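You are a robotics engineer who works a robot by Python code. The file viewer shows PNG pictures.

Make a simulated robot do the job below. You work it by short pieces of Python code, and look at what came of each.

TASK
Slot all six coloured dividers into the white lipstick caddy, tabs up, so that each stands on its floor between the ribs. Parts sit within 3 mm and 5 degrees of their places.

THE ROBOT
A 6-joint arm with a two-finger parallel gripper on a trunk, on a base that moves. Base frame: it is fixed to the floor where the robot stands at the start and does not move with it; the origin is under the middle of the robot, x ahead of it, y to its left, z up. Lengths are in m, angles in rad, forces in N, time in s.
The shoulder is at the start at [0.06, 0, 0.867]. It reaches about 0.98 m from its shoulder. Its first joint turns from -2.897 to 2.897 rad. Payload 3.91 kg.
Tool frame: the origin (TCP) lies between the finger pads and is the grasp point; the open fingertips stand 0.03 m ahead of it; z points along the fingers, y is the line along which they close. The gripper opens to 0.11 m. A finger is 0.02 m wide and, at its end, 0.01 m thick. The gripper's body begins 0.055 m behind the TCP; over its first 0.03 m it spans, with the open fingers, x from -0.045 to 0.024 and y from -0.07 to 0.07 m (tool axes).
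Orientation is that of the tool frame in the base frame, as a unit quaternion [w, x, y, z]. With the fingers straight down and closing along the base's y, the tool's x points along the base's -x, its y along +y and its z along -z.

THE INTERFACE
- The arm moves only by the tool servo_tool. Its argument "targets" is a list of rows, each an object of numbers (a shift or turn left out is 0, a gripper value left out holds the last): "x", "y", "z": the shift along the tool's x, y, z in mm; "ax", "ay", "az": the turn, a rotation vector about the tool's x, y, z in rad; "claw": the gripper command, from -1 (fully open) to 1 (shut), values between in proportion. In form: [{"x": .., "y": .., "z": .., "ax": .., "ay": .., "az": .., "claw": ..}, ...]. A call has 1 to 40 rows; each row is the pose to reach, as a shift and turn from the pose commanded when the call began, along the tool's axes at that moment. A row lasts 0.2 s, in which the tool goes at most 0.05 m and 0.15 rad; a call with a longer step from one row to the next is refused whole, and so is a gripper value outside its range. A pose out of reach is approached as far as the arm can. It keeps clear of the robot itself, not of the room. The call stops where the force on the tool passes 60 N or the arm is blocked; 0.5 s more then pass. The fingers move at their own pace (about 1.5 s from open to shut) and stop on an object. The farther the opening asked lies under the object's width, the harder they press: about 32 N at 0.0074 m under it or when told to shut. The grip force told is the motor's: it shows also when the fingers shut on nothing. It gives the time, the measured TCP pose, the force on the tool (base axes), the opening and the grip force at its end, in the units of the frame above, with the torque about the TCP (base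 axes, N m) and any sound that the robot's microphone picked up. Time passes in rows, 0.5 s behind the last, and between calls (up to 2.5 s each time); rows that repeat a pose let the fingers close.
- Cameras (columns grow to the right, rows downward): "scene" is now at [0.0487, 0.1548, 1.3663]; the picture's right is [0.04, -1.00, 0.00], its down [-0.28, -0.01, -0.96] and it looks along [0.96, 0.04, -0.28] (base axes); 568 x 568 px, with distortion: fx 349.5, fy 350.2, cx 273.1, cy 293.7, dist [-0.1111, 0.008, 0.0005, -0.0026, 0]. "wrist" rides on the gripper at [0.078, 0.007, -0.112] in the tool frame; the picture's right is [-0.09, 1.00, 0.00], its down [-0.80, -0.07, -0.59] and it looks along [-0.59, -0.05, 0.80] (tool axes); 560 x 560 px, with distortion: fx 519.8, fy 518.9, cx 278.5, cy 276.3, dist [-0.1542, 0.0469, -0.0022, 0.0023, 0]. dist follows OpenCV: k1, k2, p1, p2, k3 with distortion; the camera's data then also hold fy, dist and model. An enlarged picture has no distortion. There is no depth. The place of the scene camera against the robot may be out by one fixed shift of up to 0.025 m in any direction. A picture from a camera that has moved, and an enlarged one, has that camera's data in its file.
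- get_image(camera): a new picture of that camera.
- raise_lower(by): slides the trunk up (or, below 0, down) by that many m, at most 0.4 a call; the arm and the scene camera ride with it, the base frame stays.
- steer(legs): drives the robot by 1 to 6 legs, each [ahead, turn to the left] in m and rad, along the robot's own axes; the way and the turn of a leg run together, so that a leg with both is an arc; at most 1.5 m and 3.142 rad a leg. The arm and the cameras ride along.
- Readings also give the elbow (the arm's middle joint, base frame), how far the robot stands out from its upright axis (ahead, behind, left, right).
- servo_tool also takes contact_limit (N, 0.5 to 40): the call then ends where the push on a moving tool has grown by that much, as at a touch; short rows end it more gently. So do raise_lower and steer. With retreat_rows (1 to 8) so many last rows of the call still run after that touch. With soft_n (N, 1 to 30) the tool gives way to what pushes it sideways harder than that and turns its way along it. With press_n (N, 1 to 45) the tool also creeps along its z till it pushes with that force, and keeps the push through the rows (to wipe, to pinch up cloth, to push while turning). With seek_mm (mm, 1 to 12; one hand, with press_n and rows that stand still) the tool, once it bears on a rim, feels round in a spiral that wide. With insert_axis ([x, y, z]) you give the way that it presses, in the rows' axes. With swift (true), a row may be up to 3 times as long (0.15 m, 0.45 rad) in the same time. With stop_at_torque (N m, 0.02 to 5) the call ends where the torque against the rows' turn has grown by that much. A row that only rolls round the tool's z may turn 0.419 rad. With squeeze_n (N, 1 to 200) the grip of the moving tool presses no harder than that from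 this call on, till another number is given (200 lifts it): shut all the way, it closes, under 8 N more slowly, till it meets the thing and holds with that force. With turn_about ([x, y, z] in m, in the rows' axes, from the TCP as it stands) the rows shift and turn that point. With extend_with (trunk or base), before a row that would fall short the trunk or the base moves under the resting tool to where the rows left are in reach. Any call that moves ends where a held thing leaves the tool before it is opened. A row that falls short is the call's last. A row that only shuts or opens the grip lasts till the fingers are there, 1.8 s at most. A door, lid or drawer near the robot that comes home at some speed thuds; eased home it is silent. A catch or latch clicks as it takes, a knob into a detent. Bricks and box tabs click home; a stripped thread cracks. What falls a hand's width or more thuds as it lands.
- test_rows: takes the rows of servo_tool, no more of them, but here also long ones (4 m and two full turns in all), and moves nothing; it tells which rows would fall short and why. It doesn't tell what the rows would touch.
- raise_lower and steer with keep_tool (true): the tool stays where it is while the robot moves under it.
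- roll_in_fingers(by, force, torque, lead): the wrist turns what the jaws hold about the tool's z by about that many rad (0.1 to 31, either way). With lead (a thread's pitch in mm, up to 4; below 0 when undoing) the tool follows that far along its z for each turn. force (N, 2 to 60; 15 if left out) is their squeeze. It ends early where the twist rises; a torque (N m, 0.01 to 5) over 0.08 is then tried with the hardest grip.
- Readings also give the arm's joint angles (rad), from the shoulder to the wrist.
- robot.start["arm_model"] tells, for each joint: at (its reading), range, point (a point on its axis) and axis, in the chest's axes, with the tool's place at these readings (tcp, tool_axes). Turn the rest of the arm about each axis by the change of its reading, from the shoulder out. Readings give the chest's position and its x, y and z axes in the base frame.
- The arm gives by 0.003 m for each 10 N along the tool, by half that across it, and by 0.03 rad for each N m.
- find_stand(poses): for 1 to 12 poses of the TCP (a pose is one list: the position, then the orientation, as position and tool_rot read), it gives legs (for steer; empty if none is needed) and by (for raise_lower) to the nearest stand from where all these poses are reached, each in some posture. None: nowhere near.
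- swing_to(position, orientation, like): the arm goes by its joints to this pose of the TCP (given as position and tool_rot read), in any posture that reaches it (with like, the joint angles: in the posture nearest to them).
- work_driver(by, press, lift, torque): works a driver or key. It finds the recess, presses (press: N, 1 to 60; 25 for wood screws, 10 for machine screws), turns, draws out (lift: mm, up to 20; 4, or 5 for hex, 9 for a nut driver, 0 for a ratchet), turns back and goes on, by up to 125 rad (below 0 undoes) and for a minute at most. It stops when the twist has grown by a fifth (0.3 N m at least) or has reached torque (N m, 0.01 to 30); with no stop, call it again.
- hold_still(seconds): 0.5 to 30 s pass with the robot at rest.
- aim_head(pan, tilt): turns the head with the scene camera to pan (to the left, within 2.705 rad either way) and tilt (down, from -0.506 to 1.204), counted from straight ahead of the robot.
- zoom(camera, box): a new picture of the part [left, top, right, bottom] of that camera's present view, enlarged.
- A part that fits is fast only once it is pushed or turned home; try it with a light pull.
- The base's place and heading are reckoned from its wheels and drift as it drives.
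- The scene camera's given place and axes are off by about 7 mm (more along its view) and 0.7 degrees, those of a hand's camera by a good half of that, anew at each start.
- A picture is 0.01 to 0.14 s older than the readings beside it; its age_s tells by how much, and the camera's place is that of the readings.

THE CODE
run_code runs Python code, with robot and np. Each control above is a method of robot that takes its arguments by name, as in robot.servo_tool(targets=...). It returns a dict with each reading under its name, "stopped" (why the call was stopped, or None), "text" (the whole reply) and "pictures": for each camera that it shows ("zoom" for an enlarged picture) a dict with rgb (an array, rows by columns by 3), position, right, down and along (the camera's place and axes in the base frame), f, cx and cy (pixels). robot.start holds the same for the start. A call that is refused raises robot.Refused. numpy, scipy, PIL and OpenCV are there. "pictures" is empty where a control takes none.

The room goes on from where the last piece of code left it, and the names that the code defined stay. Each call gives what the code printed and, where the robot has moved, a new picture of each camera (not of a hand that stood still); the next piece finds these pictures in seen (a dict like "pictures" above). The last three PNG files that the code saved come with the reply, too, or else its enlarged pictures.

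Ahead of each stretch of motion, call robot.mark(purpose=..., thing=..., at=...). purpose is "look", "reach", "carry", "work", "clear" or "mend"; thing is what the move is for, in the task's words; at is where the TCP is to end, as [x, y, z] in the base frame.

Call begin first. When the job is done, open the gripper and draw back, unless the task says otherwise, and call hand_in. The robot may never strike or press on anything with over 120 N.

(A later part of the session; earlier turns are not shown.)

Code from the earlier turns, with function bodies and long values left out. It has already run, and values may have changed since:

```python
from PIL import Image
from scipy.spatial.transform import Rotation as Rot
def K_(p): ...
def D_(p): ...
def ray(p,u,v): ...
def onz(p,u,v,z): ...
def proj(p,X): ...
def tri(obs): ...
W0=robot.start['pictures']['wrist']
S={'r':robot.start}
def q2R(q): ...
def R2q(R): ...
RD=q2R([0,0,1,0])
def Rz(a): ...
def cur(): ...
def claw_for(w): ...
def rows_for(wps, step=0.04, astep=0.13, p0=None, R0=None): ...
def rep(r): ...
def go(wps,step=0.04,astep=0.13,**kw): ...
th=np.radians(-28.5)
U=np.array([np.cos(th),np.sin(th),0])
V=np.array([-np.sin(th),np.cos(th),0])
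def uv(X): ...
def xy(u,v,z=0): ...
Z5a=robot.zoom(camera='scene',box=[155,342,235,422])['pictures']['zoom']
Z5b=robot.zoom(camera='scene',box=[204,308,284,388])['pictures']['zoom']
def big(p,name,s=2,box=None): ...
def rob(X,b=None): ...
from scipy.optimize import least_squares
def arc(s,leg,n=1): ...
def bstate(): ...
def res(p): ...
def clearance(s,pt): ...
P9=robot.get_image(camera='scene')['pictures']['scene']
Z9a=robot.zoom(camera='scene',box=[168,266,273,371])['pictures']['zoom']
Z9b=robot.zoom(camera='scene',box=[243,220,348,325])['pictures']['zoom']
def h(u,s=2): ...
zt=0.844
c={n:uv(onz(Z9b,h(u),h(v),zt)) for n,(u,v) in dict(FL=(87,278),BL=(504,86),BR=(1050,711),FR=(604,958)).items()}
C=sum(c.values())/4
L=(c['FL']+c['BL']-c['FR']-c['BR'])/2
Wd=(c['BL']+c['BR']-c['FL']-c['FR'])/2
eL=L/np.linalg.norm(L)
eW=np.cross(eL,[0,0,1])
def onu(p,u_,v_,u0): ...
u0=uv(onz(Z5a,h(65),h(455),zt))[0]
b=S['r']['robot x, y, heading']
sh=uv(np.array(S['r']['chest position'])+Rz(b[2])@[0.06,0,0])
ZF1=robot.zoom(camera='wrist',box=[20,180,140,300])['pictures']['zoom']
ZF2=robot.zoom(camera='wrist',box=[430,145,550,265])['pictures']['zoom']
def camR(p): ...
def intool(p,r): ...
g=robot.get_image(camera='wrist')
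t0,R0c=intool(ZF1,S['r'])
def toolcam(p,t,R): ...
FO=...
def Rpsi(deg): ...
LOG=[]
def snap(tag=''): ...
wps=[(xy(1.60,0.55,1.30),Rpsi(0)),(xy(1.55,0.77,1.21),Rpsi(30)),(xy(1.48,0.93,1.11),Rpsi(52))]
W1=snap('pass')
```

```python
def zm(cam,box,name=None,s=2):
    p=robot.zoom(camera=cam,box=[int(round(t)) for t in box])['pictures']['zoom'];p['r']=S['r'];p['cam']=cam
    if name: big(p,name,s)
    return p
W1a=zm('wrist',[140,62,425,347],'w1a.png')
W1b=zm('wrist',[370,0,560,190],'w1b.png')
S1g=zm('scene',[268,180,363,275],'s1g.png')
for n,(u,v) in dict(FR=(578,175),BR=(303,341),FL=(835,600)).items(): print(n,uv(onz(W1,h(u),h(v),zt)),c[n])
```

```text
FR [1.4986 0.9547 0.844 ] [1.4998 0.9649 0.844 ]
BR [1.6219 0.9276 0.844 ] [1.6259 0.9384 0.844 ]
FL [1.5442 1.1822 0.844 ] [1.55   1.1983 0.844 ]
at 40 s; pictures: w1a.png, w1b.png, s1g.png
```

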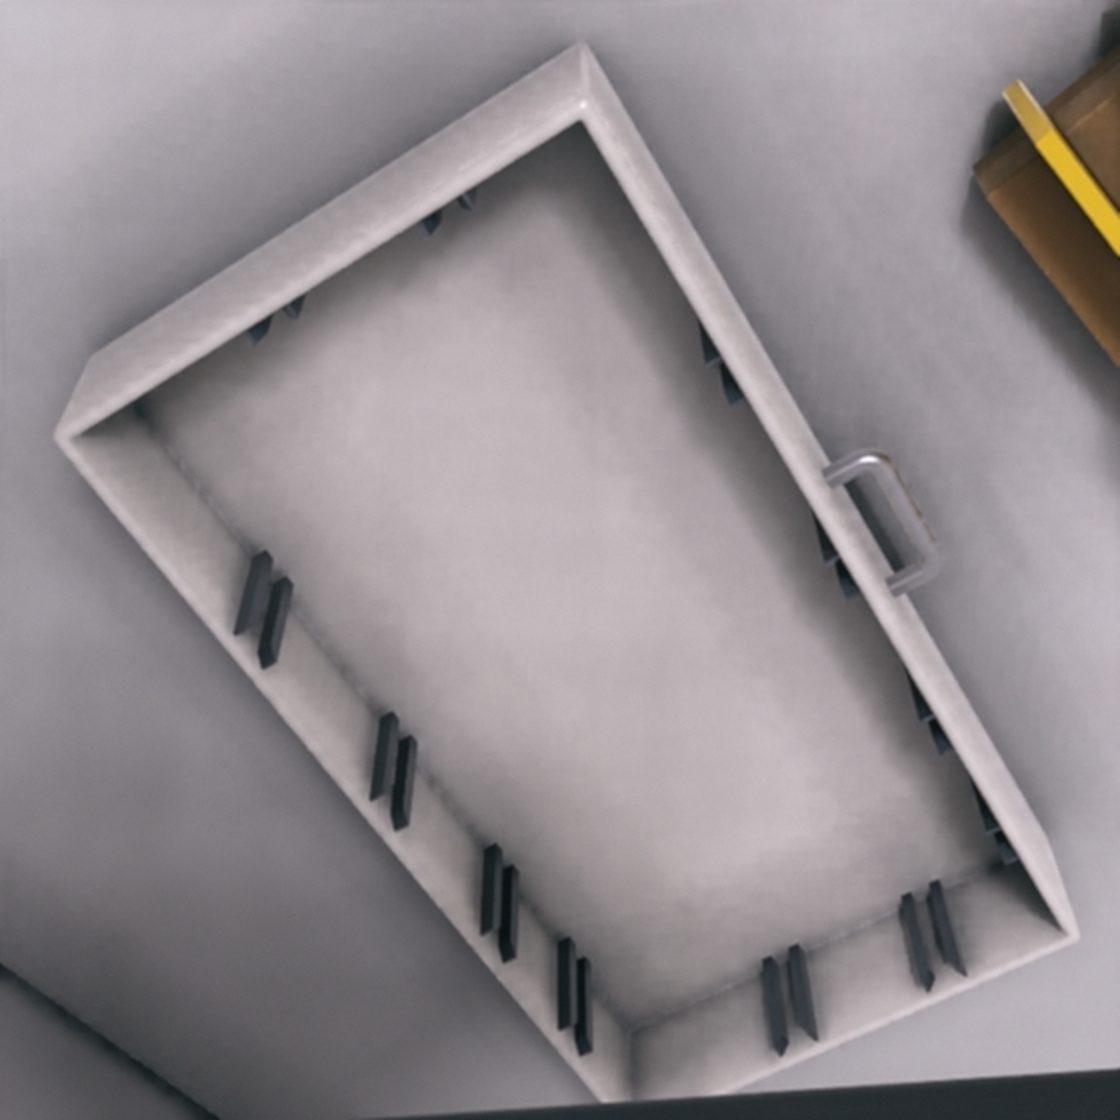

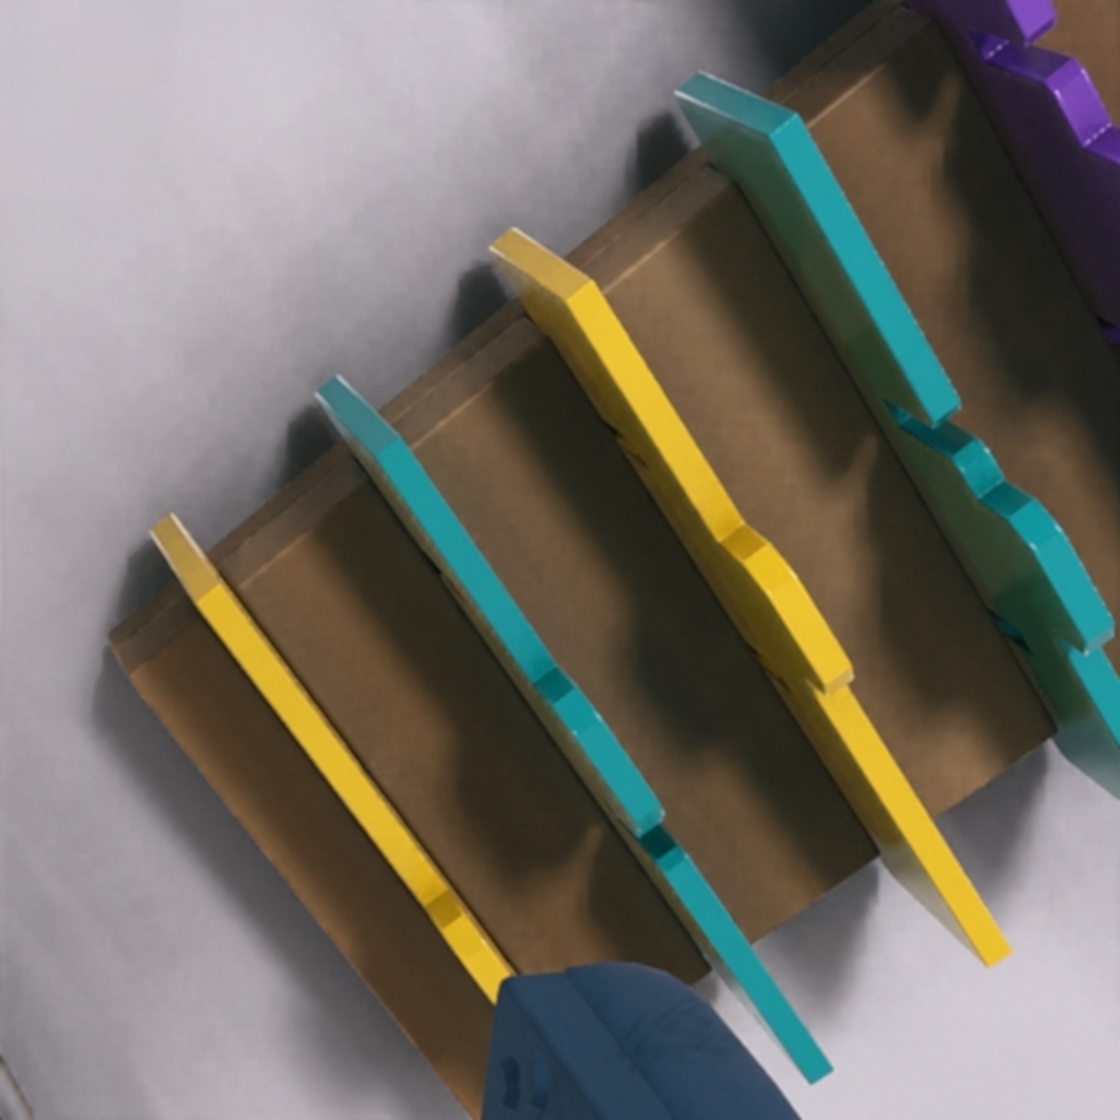

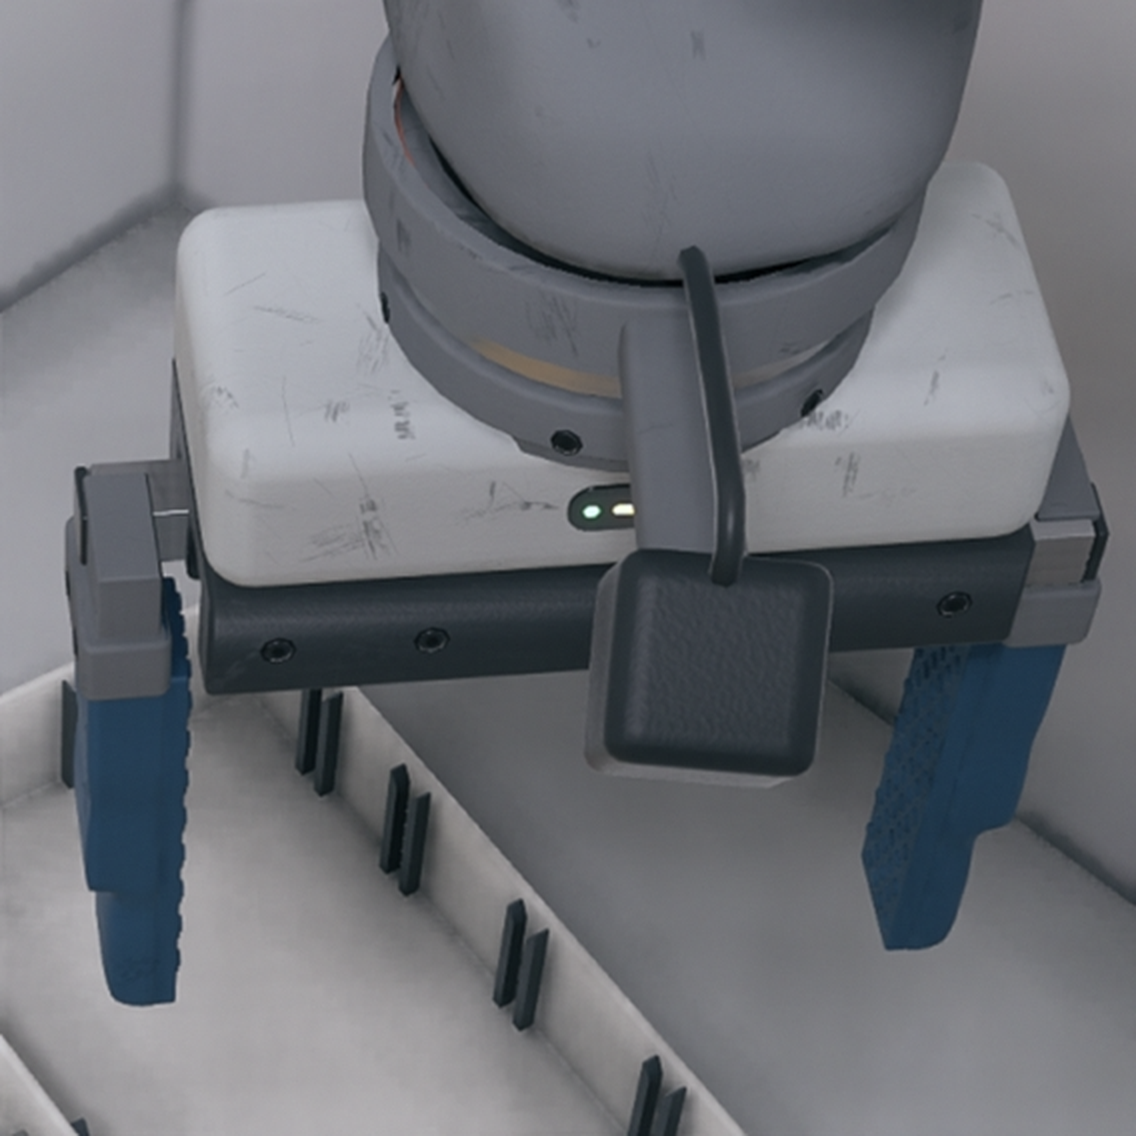

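```python
go([(xy(1.39,0.975,1.06),Rpsi(74),claw_for(0.02)),(xy(1.318,1.01,1.0),Rpsi(88.5))],0.04)
W2=snap('rack');print(intool(W2,S['r']))
W2a=zm('wrist',[60,0,410,350],'w2a.png')
W2b=zm('wrist',[220,0,360,140])
W2c=zm('wrist',[240,215,380,355])
Image.fromarray(np.hstack([W2b['rgb'],W2c['rgb']])).save('w2bc.png')
pp=proj(P9,np.array(S['r']['position']))[0]
S2g=zm('scene',[pp[0]-47,pp[1]-50,pp[0]+48,pp[1]+45],'s2g.png')
```

```text
t 41.5 stopped None pos [1.6396, 0.2608, 0.9978] rot [0.001, -0.502, 0.865, 0.001] F [0.6, 0.0, 0.3] T [0.03, -0.03, -0.01] open 0.0204 grip 0.2 base [1.2753, -0.1328, -0.415] j [-1.342, 0.616, 0.0, 1.861, 0.002, 0.665, -0.124]
  | joints allow a turn about the tool's z of: [3.142, -2.793]
(array([ 0.0777,  0.0066, -0.112 ]), array([[-0.0865, -0.8023, -0.5908],
       [ 0.9962, -0.0697, -0.0511],
       [-0.0001, -0.5929,  0.8053]]))
at 41 s; pictures: scene, wrist, w2a.png, w2bc.png, s2g.png
```

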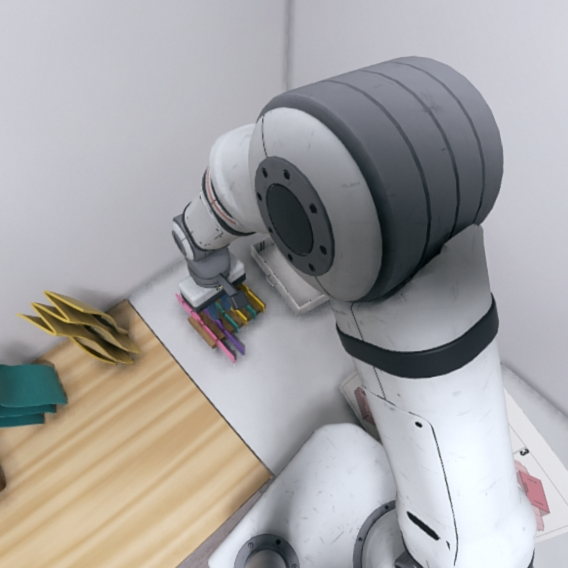

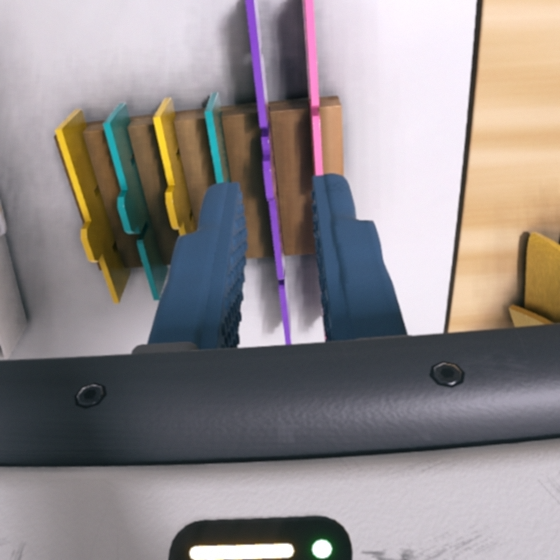

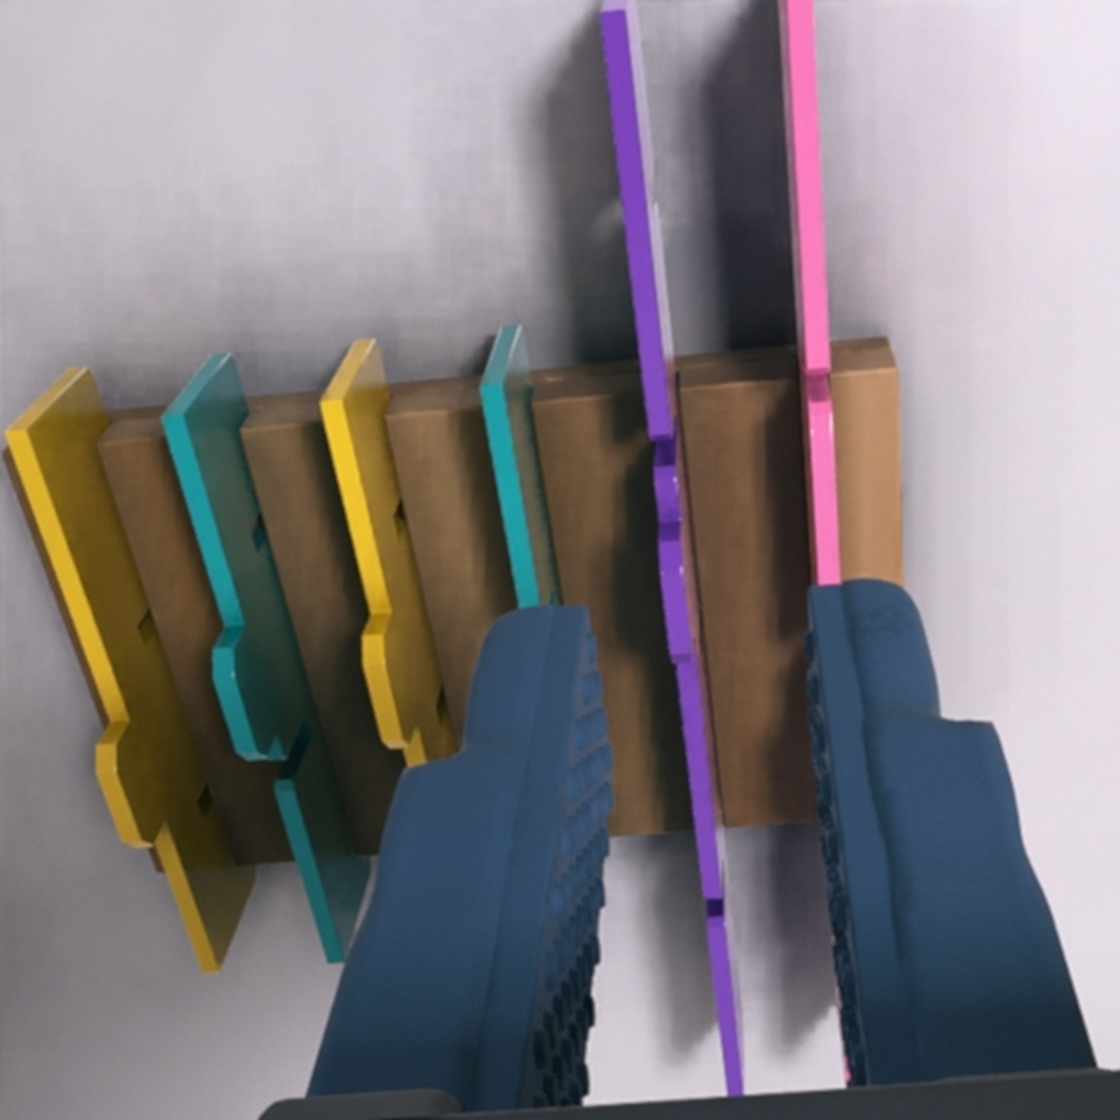

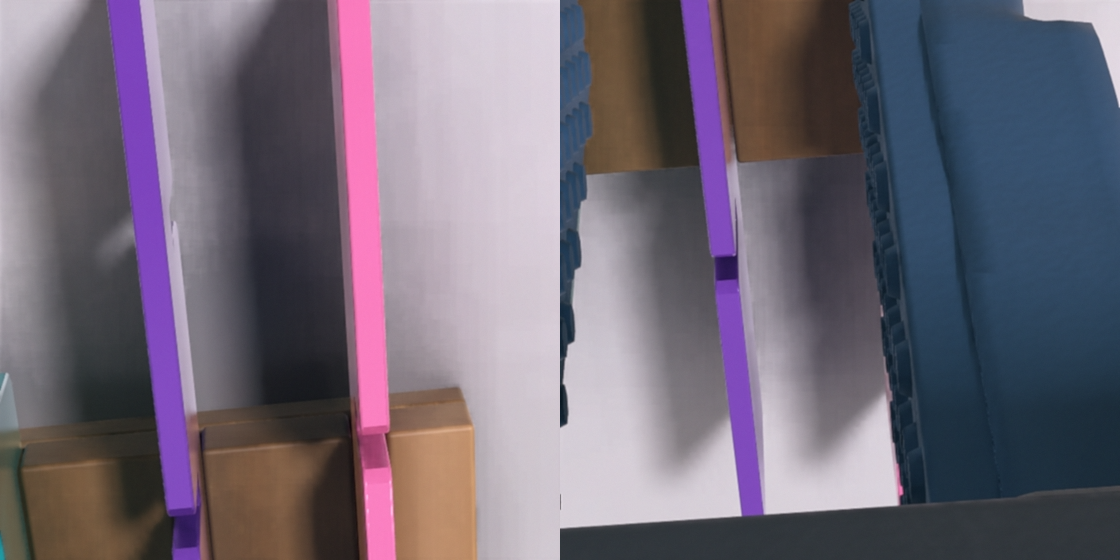

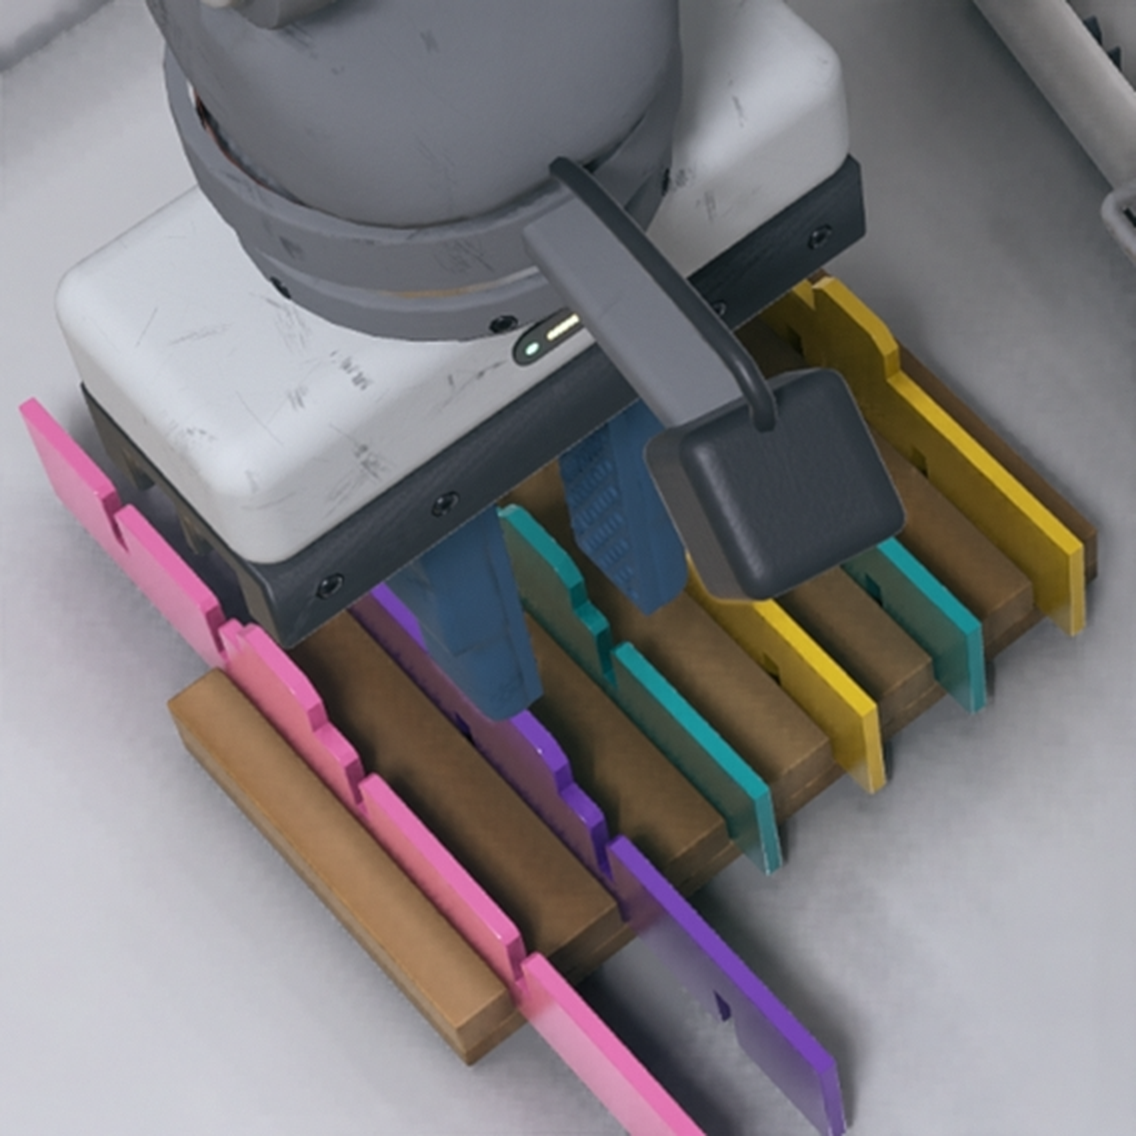

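```python
for p in (Z9a,S1g,S2g): print(p['position'],p['right'],p['along'],p['r']['chest position'] if 'r' in p else '')
print(uv(np.array(LOG[0][2]['position'])),uv(np.array(LOG[1][2]['position'])))
for p in (W1,W2,seen['wrist'],W2a): print(uv(p['position']),uv(p['right']),uv(p['along']))
print(proj(S2g,xy(1.303,1.096,0.844))*2+0.5)
for n,(a,b_) in dict(pinkfar=((86,302),(19,407)),y2=((1031,434),(1068,553)),t1=((747,658),(755,801))).items():
    print(n,uv(onz(Z9a,h(a[0]),h(a[1]),zt)),uv(onz(S2g,h(b_[0]),h(b_[1]),zt)))
    q=dict(S2g);q.update({k:Z9a[k] for k in ('position','right','down','along')});print('   ',uv(onz(q,h(b_[0]),h(b_[1]),zt)))
```

```text
[1.3477 0.0626 1.5862] [ 0.3031 -0.9529  0.    ] [ 0.5137  0.1635 -0.8422] 
[1.3474 0.0624 1.5863] [ 0.3031 -0.953  -0.0001] [ 0.5139  0.1636 -0.8421] [1.2746, -0.1322, 1.1665]
[1.3477 0.0621 1.5863] [ 0.3031 -0.953  -0.0004] [ 0.5137  0.1637 -0.8422] [1.2748, -0.1324, 1.1665]
[1.4817 0.9272 1.1095] [1.3165 1.0115 0.9978]
[1.4274 0.8708 1.219 ] [-0.7272  0.6864 -0.0039] [ 0.4124  0.4323 -0.8019]
[1.3082 0.9337 1.1096] [-0.9941  0.108   0.0011] [ 0.0633  0.5917 -0.8037]
[1.3082 0.9337 1.1096] [-0.9941  0.108   0.0011] [ 0.0633  0.5917 -0.8037]
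[1.3082 0.9337 1.1096] [-0.9941  0.108   0.0011] [ 0.0633  0.5917 -0.8037]
[[349.1615 759.4292]]
pinkfar [1.3042 1.2123 0.844 ] [1.3042 1.2119 0.844 ]
    [1.304  1.2121 0.844 ]
y2 [1.4404 1.0312 0.844 ] [1.4406 1.0308 0.844 ]
    [1.4404 1.031  0.844 ]
t1 [1.3554 1.0327 0.844 ] [1.3559 1.032  0.844 ]
    [1.3558 1.0322 0.844 ]
at 41 s; pictures: none, as the robot has not moved
```

```python
RW=np.stack([U,V,[0,0,1.]])   # base -> room
def rv(a): return Rot.from_rotvec(a).as_matrix()
def lg(R): return Rot.from_matrix(R).as_rotvec()
def orth(R):
    a,_,b=np.linalg.svd(R);return a@b
RN=orth(np.array([[-0.0881,-0.8005,-0.5928],[0.9961,-0.0709,-0.0523],[0,-0.5951,0.8037]]));TN=np.array([0.0781,0.0071,-0.1112])
PR={}  # name: [value, prior mean, sigma]
def par(n,v,s):
    v=np.atleast_1d(np.array(v,float));PR[n]=[v.copy(),v.copy(),np.ones_like(v)*s]
par('Nt',TN,0.001);par('Nr',[0,0,0],0.002);par('Mt',TN,0.004);par('Mr',[0,0,0],0.007)
par('St',[0,0,0],0.015);par('Sr',[0,0,0],0.015)
par('Ll',0.232,0.01);par('Ls',0.123,0.01);par('T',0.0035,0.001);par('H',0.038,0.005);par('zr',0.844,0.02)
for n,u_,v_ in [('pink',1.303,1.096),('purple',1.331,1.0952),('teal1',1.359,1.0943),('yel1',1.3872,1.0935),('teal2',1.4154,1.093),('yel2',1.4436,1.0923)]:
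    par('d_'+n,[u_,v_-0.012,-0.026,0],[0.03,0.03,0.05,0.01])
par('C',[1.585,1.056,0.844,np.radians(-12.1)],[0.03,0.03,0.02,0.05]);par('CL',0.234,0.01);par('CW',0.1245,0.01);par('CT',0.002,0.001);par('CD',0.04,0.005);par('CH',0.043,0.005)
par('sl',[0.0828,0.0453,-0.003,-0.0565],0.003);par('sw',[-0.0312,0.0108],0.003);par('rib',[0.005,0.003,0.002,0.0022],[0.002,0.002,0.002,0.001])  # outer half, depth, below rim, inner half
STOP={}
def addstop(k,pw,r):
    pt=uv(np.array(r['position']));Rt=RW@q2R(r['tool_rot'])
    STOP[k]=dict(pt=pt,Rt=Rt,pc=uv(np.array(pw['position'])),Rc=orth(RW@camR(pw)))
    par('k%s'%k,np.zeros(6),1.0)
def tool(P,k):
    key=('tool',k)
    if key not in P:
        s=STOP[k];d=P['k%s'%k];P[key]=(s['pt']+d[:3],s['Rt']@rv(d[3:]))
    return P[key]
SP=uv(np.array(Z9a['position']));SR=orth(RW@camR(Z9a))
def campose(P,k):
    key=('cam',k)
    if key not in P:
        if k=='S': P[key]=(SP+P['St'],SR@rv(P['Sr']))
        else:
            p,R=tool(P,k);P[key]=(p+R@P['Mt'],R@RN@rv(P['Mr']))
    return P[key]
def pj(P,k,pic,X):
    p,R=campose(P,k);c=(np.asarray(X)-p)@R
    return np.stack([pic['f']*c[...,0]/c[...,2]+pic['cx'],pic['f']*c[...,1]/c[...,2]+pic['cy']],-1)
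def dframe(P,n):
    key=('df',n)
    if key not in P:
        d=P['d_'+n];P[key]=(np.array([d[0],d[1],P['zr'][0]]),Rz(d[2])@rv([0,d[3],0]))
    return P[key]
def dlen(P,n): return (P['Ll'] if n in('pink','purple') else P['Ls'])[0]
def dcorner(n,t,s,b=0):
    def f(P):
        p,R=dframe(P,n);return p+R@np.array([t*P['T'][0]/2,s*dlen(P,n)/2,-b*P['H'][0]])
    return f
def cpt(P,w,l,z):
    if 'cR' not in P: P['cR']=Rz(P['C'][3])
    return P['C'][:3]+P['cR']@np.array([w,l,z])
def couter(w,l,b=0): return lambda P:cpt(P,w*(P['CW'][0]/2+P['CT'][0]),l*(P['CL'][0]/2+P['CT'][0]),-b*P['CH'][0])
def cinner(w,l,b=0): return lambda P:cpt(P,w*P['CW'][0]/2,l*P['CL'][0]/2,-b*P['CD'][0])
def ribS(i,side,sg,out=0): return lambda P:cpt(P,side*(P['CW'][0]/2-out*P['rib'][1]),P['sl'][i]+sg*P['rib'][0],-P['rib'][2])
def ribL(i,side,sg,out=0): return lambda P:cpt(P,P['sw'][i]+sg*P['rib'][0],side*(P['CL'][0]/2-out*P['rib'][1]),-P['rib'][2])
def tpt(k,X): return lambda P:tool(P,k)[0]+tool(P,k)[1]@np.array(X)
par('fin',[0.01,0.0,0.03],[0.0003,0.0006,0.0003])
def fpt(k,sx,sy,op): return lambda P:tool(P,k)[0]+tool(P,k)[1]@np.array([sx*P['fin'][0],sy*(op/2+P['fin'][1]),P['fin'][2]])
OBS=[]
def ob(k,pic,u,v,f,sig=1.0,s=2): OBS.append((k,pic,np.array([h(u,s),h(v,s)]),f,sig))
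EXTRA=[]
def getP(): return {n:PR[n][0] for n in PR}
def solve(verbose=True,free=None):
    names=[n for n in PR if free is None or n in free];idx=np.cumsum([0]+[len(PR[n][0]) for n in names])
    def unpack(x):
        P=getP();P.update({n:x[idx[i]:idx[i+1]] for i,n in enumerate(names)});return P
    def resf(x):
        P=unpack(x);r=[(pj(P,k,pic,f(P))-q)/sig for k,pic,q,f,sig in OBS]
        for n in names: r.append((P[n]-PR[n][1])/PR[n][2])
        RNn=RN@rv(P['Nr'])
        for k,s in STOP.items():
            p,R=tool(P,k);d=P['k%s'%k]
            r+= [d[:3]/SG[0],d[3:]/SG[1],(p+R@P['Nt']-s['pc'])/SG[2],lg((R@RNn).T@s['Rc'])/SG[3]]
        for e in EXTRA: r.append(np.atleast_1d(e(P)))
        return np.concatenate(r)
    x0=np.concatenate([PR[n][0] for n in names])
    so=least_squares(resf,x0,x_scale=1e-3,loss='soft_l1',f_scale=2.0,max_nfev=25)
    cov=np.linalg.pinv(so.jac.T@so.jac);sd=np.sqrt(np.diag(cov))
    for i,n in enumerate(names):
        PR[n][0]=so.x[idx[i]:idx[i+1]]
        if verbose is True or (verbose and n in verbose): print(n,PR[n][0],'+-',sd[idx[i]:idx[i+1]])
    e=so.fun[:2*len(OBS)].reshape(-1,2);print('rms',np.sqrt((e**2).mean()),'cost',so.cost)
    for i in np.where(np.abs(e).max(1)>2.5)[0]: print('  bad',i,OBS[i][0],OBS[i][2]*2+0.5,e[i])
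SG=[0.0006,0.002,0.0005,0.002]
addstop(1,W1,LOG[0][2]);addstop(2,W2,LOG[1][2])
for p,u,v,X in FO: ob(1,p,u,v,fpt(1,np.sign(X[0]),np.sign(X[1]),0.1099),2.0,1)
ob(2,W2a,587,605,fpt(2,1,-1,0.0204));ob(2,W2a,809,587,fpt(2,1,1,0.0204))
ob('S',S1g,175,1001,fpt(1,1,1,0.1099),1.5);ob('S',S1g,885,950,fpt(1,1,-1,0.1099),1.5);ob('S',S1g,861,855,fpt(1,-1,-1,0.1099),1.5)
ob('S',S2g,543,694,fpt(2,1,1,0.0204),1.5);ob('S',S2g,646,617,fpt(2,1,-1,0.0204),1.5)
for n,pts in dict(pink=[(86,302),(98,295),(704,985),(718,977),(721,1047),(733,1039)],purple=[(185,235),(197,228),(806,903),(820,895),(819,965),(832,957)],teal1=[(417,310),(429,303),(747,658),(761,650),(761,725),(774,717)],yel1=[(513,244),(526,236),(843,582),(857,574),(855,651),(867,643)],teal2=[(606,178),(618,171),(938,507),(951,499),(945,579),(958,571)],yel2=[(697,114),(709,107),(1031,434),(1044,427),(1035,508),(1047,501)]).items():
    for (u,v),a in zip(pts,[(-1,1,0),(1,1,0),(-1,-1,0),(1,-1,0),(-1,-1,1),(1,-1,1)]): ob('S',Z9a,u,v,dcorner(n,*a))
for n,pts in dict(teal1={(-1,-1,0):(797,112),(1,-1,0):(771,135),(-1,-1,1):(700,71),(1,-1,1):(675,92)},yel1={(-1,-1,0):(592,280),(1,-1,0):(566,301),(-1,-1,1):(513,227),(1,-1,1):(489,247),(-1,1,0):(1013,951),(1,1,0):(989,968)},teal2={(-1,-1,0):(400,437),(1,-1,0):(376,457),(-1,-1,1):(338,375),(1,-1,1):(315,393),(-1,1,0):(834,1069),(1,1,0):(812,1085)},yel2={(-1,-1,0):(220,584),(1,-1,0):(197,603),(-1,-1,1):(172,513),(1,-1,1):(150,531)}).items():
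    for a,(u,v) in pts.items(): ob(1,W1b,u,v,dcorner(n,*a))
for n,pts in dict(purple={(-1,-1,0):(626,10),(1,-1,0):(601,13)},teal1={(-1,-1,0):(502,385),(1,-1,0):(481,387),(-1,-1,1):(521,324),(1,-1,1):(502,326)},yel1={(-1,-1,0):(343,400),(1,-1,0):(321,402),(-1,-1,1):(375,339),(1,-1,1):(356,341)},teal2={(-1,-1,0):(184,415),(1,-1,0):(162,417),(-1,-1,1):(231,353),(1,-1,1):(212,355),(1,1,0):(329,963)},yel2={(-1,-1,0):(27,430),(1,-1,0):(6,432),(-1,-1,1):(88,367),(1,-1,1):(69,369),(-1,1,0):(220,970),(1,1,0):(202,972)}).items():
    for a,(u,v) in pts.items(): ob(2,W2a,u,v,dcorner(n,*a))
for (u,v),f in [((87,278),couter(-1,1)),((504,86),couter(1,1)),((1050,711),couter(1,-1)),((604,958),couter(-1,-1)),((608,943),cinner(-1,-1)),((1036,709),cinner(1,-1)),((497,189),cinner(1,1,1)),((597,1043),couter(-1,-1,1)),
   ((189,241),ribL(0,1,-1)),((224,226),ribL(0,1,1)),((326,177),ribL(1,1,-1)),((361,162),ribL(1,1,1)),
   ((558,163),ribS(0,1,1)),((581,189),ribS(0,1,-1)),((638,255),ribS(1,1,1)),((661,281),ribS(1,1,-1)),((745,378),ribS(2,1,1)),((770,405),ribS(2,1,-1)),((870,521),ribS(3,1,1)),((895,550),ribS(3,1,-1))]: ob('S',Z9b,u,v,f,1.3)
for (u,v),f in [((583,103),couter(-1,-1)),((53,436),couter(1,-1)),((1080,937),couter(-1,1)),((582,121),cinner(-1,-1)),((72,438),cinner(1,-1)),((1067,932),cinner(-1,1)),((583,41),couter(-1,-1,1)),((631,1033),cinner(1,1,1)),
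   ((967,977),ribL(0,1,-1)),((930,994),ribL(0,1,1)),((818,1042),ribL(1,1,-1)),((780,1058),ribL(1,1,1)),
   ((581,1057),ribS(0,1,1)),((559,1031),ribS(0,1,-1)),((503,963),ribS(1,1,1)),((481,936),ribS(1,1,-1)),((395,832),ribS(2,1,1)),((370,801),ribS(2,1,-1)),((262,670),ribS(3,1,1)),((234,636),ribS(3,1,-1))]: ob(1,W1a,u,v,f,1.3)
import time;t=time.time();solve();print(time.time()-t)
```

```text
Nt [ 0.0779  0.007  -0.1109] +- [0.0005 0.0005 0.0006]
Nr [ 0.0002  0.0004 -0.0004] +- [0.0014 0.0014 0.0014]
Mt [ 0.0775  0.0067 -0.112 ] +- [0.0004 0.0004 0.0005]
Mr [0.0037 0.0008 0.0034] +- [0.0025 0.0024 0.0012]
St [-0.003  -0.0094 -0.0049] +- [0.0016 0.0018 0.0019]
Sr [-0.0012  0.0019 -0.0065] +- [0.0022 0.0024 0.0017]
Ll [0.2305] +- [0.0009]
Ls [0.1224] +- [0.0005]
T [0.0036] +- [0.0001]
H [0.0343] +- [0.0003]
zr [0.8428] +- [0.0014]
d_pink [ 1.2994  1.0811 -0.0193 -0.0008] +- [0.0007 0.001  0.0027 0.008 ]
d_purple [ 1.3273  1.0805 -0.0199 -0.0044] +- [0.0006 0.001  0.0026 0.0078]
d_teal1 [ 1.3552  1.0799 -0.0212 -0.003 ] +- [0.0006 0.001  0.0036 0.0048]
d_yel1 [ 1.3832  1.0794 -0.0199 -0.0035] +- [0.0006 0.001  0.0026 0.0049]
d_teal2 [ 1.4112  1.0789 -0.0192 -0.0012] +- [0.0006 0.001  0.0025 0.0051]
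d_yel2 [ 1.4393  1.0784 -0.0203 -0.0016] +- [0.0007 0.001  0.003  0.0053]
C [ 1.5831  1.0553  0.8426 -0.204 ] +- [0.0011 0.0012 0.0018 0.0022]
CL [0.2313] +- [0.0011]
CW [0.1231] +- [0.0007]
CT [0.0025] +- [0.0002]
CD [0.0366] +- [0.001]
CH [0.041] +- [0.0012]
sl [ 0.0827  0.0456 -0.0022 -0.055 ] +- [0.0006 0.0005 0.0004 0.0005]
sw [-0.0298  0.0122] +- [0.0004 0.0004]
rib [0.0052 0.003  0.0006 0.0022] +- [0.0001 0.002  0.0005 0.001 ]
fin [0.0098 0.0008 0.03  ] +- [0.0001 0.0001 0.0003]
k1 [ 0.      0.0001 -0.0007 -0.     -0.001  -0.    ] +- [0.0005 0.0004 0.0005 0.0014 0.0014 0.0013]
k2 [ 0.0002  0.0001  0.0006 -0.0002  0.0016 -0.0005] +- [0.0005 0.0004 0.0005 0.0014 0.0015 0.0014]
rms 0.3740896218304613 cost 23.578397503309244
2.8175206184387207
at 41 s; pictures: none, as the robot has not moved
```

```python
def rayP(k,pic,u,v,s=2,P=None):
    P=P or getP();p,R=campose(P,k);d=R@np.array([(h(u,s)-pic['cx'])/pic['f'],(h(v,s)-pic['cy'])/pic['f'],1]);return p,d
def onframe(k,pic,u,v,fr,ax,val,s=2):
    o,d=rayP(k,pic,u,v,s);p,R=fr;o=R.T@(o-p);d=R.T@d;return o+d*(val-o[ax])/d[ax]
P=getP()
for n,pts in dict(pink=[(352,597),(366,589)],purple=[(572,651),(586,643)],teal1=[(586,488),(599,480)],yel1=[(731,464),(744,456)],teal2=[(824,395),(837,387)],yel2=[(867,277),(880,269)]).items():
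    print(n,[onframe('S',Z9a,u,v,dframe(P,n),2,0)[:2] for u,v in pts])
print([onframe(2,W2a,u,v,dframe(P,'yel2'),0,-0.0018)[1:] for u,v in [(128,722),(115,741),(117,776),(141,845),(150,848),(167,826)]])
def RR(deg): return Rz(np.radians(deg))@RD
def gor(wps,k=None,step=0.04,astep=0.13,test=False,start=None,tail=0,**kw):
    if start is not None: p0,R0=start
    elif k is None: p0,R0=cur();p0=RW@p0;R0=RW@R0
    else: p0,R0=tool(getP(),k)
    rows=rows_for(wps,step,astep,p0,R0);rows+= [dict(rows[-1])]*tail
    if test: print(len(rows),robot.test_rows(targets=rows)['text']);return
    r=rep(robot.servo_tool(targets=rows,**kw));print('  room',uv(np.array(r['position'])),'target',np.array(wps[-1][0]));return r
def newstop(k):
    w=snap(k);addstop(k,w,S['r']);solve(False,['k%s'%k]);return w
def showtool(k):
    p,R=tool(getP(),k);e=Rot.from_matrix(R@RD.T).as_euler('ZYX');print('tool',k,p,'psi',round(np.degrees(e[0]),2),'pitch,roll',np.degrees(e[1:]))
TAB=dict(pink=0.022)
p,R=dframe(P,'pink');g=p+R@[0,TAB['pink'],0];psiR=90+np.degrees(-0.02)
gor([([g[0]+0.004,g[1]-0.025,0.94],RR(psiR)),([g[0],g[1],0.897],RR(psiR),None,0.025)],2)
newstop(3);showtool(3)
W3a=zm('wrist',[100,0,450,350],'w3a.png')
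S3=zm('scene',[155,268,255,368],'s3.png')
```

```text
pink [array([-0.0018,  0.0099]), array([0.0017, 0.0094])]
purple [array([-0.0017, -0.0338]), array([ 0.0018, -0.0343])]
teal1 [array([-0.0018, -0.003 ]), array([ 0.0017, -0.0033])]
yel1 [array([-0.0014, -0.0203]), array([ 0.0021, -0.0207])]
teal2 [array([-0.002 , -0.0206]), array([ 0.0016, -0.0209])]
yel2 [array([-0.0018, -0.0025]), array([ 0.002 , -0.0028])]
[array([-0.0029,  0.001 ]), array([-0.0033,  0.009 ]), array([0.0019, 0.0133]), array([0.0176, 0.0139]), array([0.0205, 0.0108]), array([0.0223, 0.0003])]
t 43.0 stopped None pos [1.6698, 0.3496, 0.8986] rot [0.001, -0.501, 0.865, 0.001] F [1.1, 0.2, 0.7] T [-0.01, 0.02, 0.0] open 0.0204 grip 0.2 base [1.2753, -0.1327, -0.415] j [-1.389, 0.953, 0.0, 1.511, 0.003, 0.677, -0.079]
  | joints allow a turn about the tool's z of: [2.967, -2.793]
  room [1.3006 1.104  0.8986] target [1.2998 1.1031 0.897 ]
rms 0.3740896218304613 cost 20.554444936352986
tool 3 [1.3007 1.1039 0.8986] psi 88.62 pitch,roll [-0.1036  0.0821]
at 43 s; pictures: scene, wrist, w3a.png, s3.png
```

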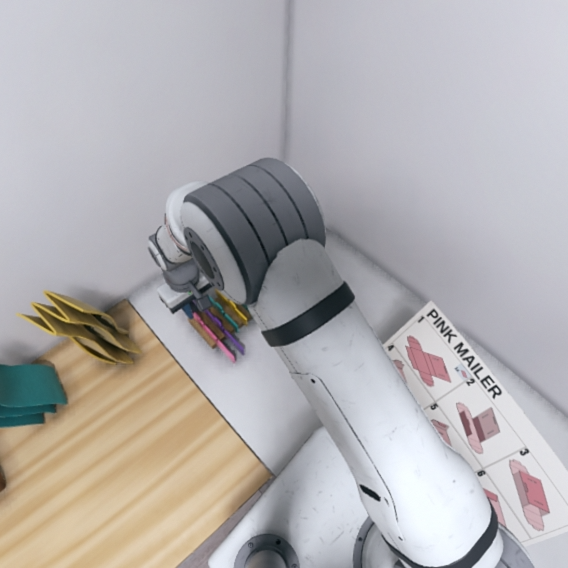

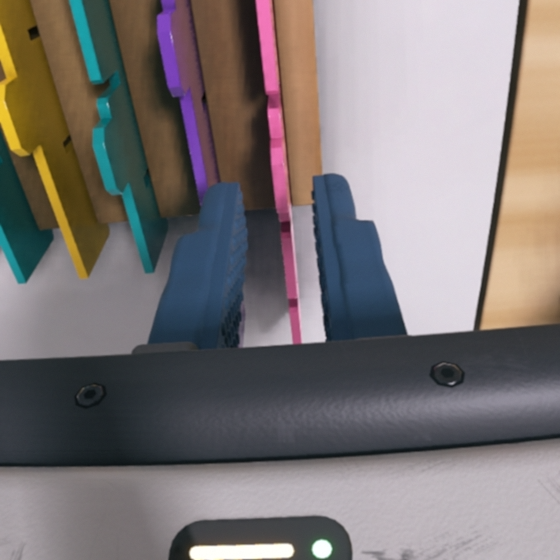

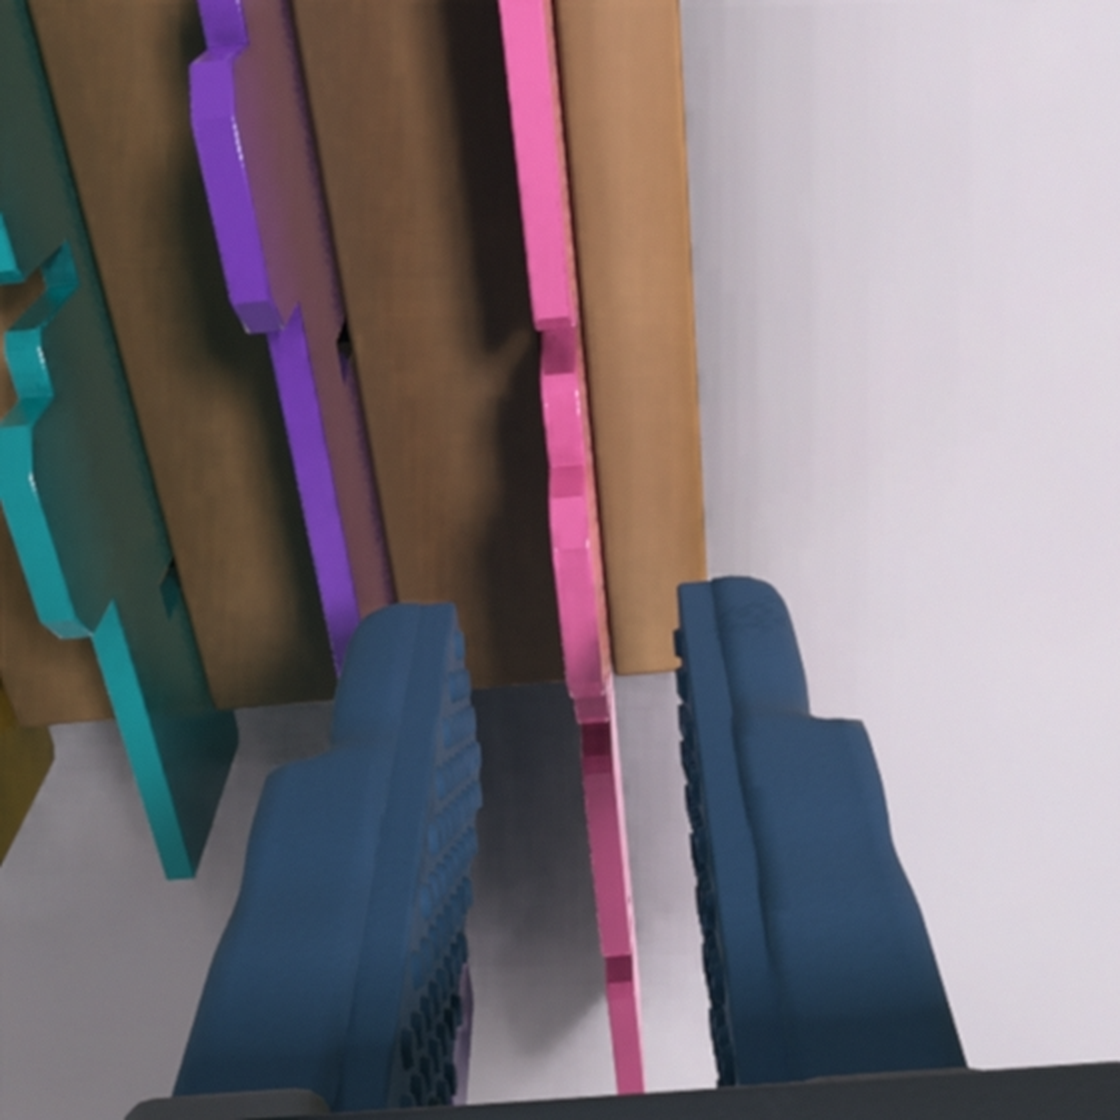

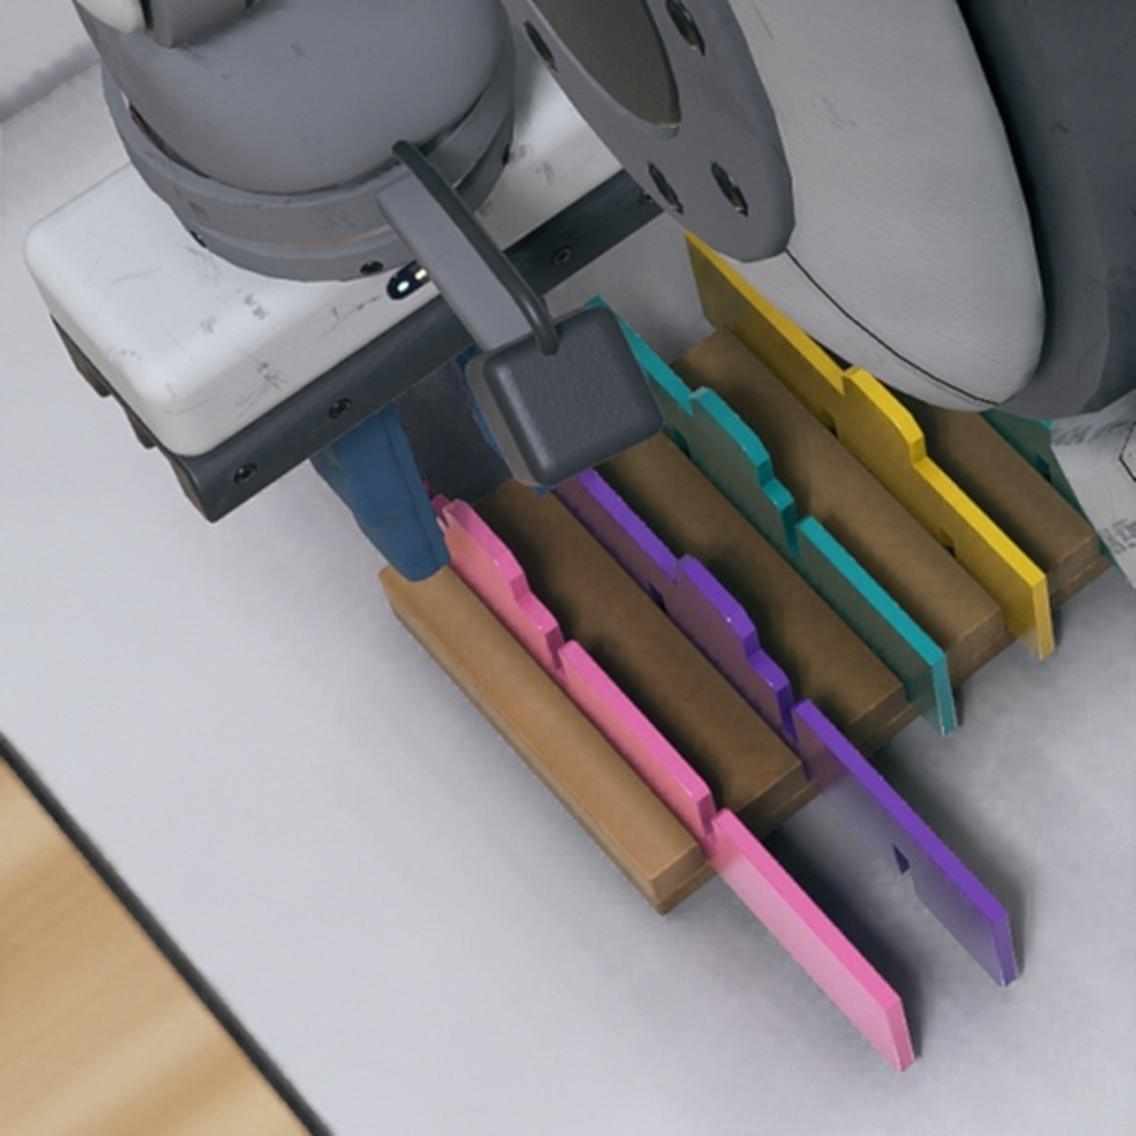

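```python
par('so',0.004,0.002)
def slots(P,n):
    return dict(pink=P['sl'],purple=-P['sl'],teal1=-P['sw'],yel2=-P['sw'],teal2=P['sw'],yel1=P['sw'])[n]
def dslot(n,i,sg,t):
    def f(P):
        p,R=dframe(P,n);return p+R@np.array([t*P['T'][0]/2,slots(P,n)[i]+sg*P['so'][0],0])
    return f
ob(3,W3a,167,879,dcorner('teal1',1,1));ob(3,W3a,196,877,dcorner('teal1',-1,1))
for i,a,b_ in [(2,(532,319),(570,317)),(0,(604,956),(632,954)),(1,(578,723),(608,721))]:
    ob(3,W3a,*a,dslot('pink',i,-1,1),1.5);ob(3,W3a,*b_,dslot('pink',i,-1,-1),1.5)
ob('S',S3,448,563,fpt(3,1,1,0.0204),1.5)
solve(['Mt','zr','d_pink','so','C','CL','Ll','sl']);showtool(3)
P=getP();p,R=dframe(P,'pink');pt,Rt=tool(P,3);print(R.T@(pt-p))
```

```text
Mt [ 0.0776  0.0067 -0.1121] +- [0.0004 0.0004 0.0005]
Ll [0.2298] +- [0.0007]
zr [0.844] +- [0.0011]
d_pink [ 1.2996  1.0806 -0.0189 -0.0006] +- [0.0004 0.0008 0.0023 0.0079]
C [ 1.5828  1.0551  0.8435 -0.2042] +- [0.001  0.001  0.0016 0.002 ]
CL [0.2309] +- [0.001]
sl [ 0.0827  0.0459 -0.0024 -0.0548] +- [0.0006 0.0004 0.0004 0.0004]
so [0.0033] +- [0.0005]
rms 0.3896531005721393 cost 27.334024422967858
tool 3 [1.3006 1.1039 0.8985] psi 88.61 pitch,roll [-0.1016  0.0774]
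[0.0006 0.0233 0.0545]
at 43 s; pictures: none, as the robot has not moved
```

```python
g=p+R@[0,0.0225,0.024]
gor([(g,RR(88.9),None,0.016),(g,None,None),(g,None,1.0)],3)
newstop(4);showtool(4)
W4a=zm('wrist',[100,0,450,350],'w4a.png')
S4=zm('scene',[155,268,255,368],'s4.png')
```

```text
t 44.5 stopped None pos [1.6701, 0.3479, 0.8685] rot [-0.001, -0.506, 0.863, 0.001] F [-0.4, -0.6, 1.5] T [-0.01, 0.02, -0.03] open 0.0035 grip 31.7 base [1.2753, -0.1327, -0.415] j [-1.389, 1.005, 0.0, 1.499, 0.005, 0.639, -0.087]
  | mean force: [-0.11, 0.25, -0.02]
  | joints allow a turn about the tool's z of: [2.967, -2.793]
  room [1.3017 1.1026 0.8685] target [1.3    1.1031 0.868 ]
rms 0.3896531005721393 cost 28.13724579312937
tool 4 [1.3001 1.1028 0.8689] psi 89.2 pitch,roll [0.0588 0.1111]
at 45 s; pictures: scene, wrist, w4a.png, s4.png
```

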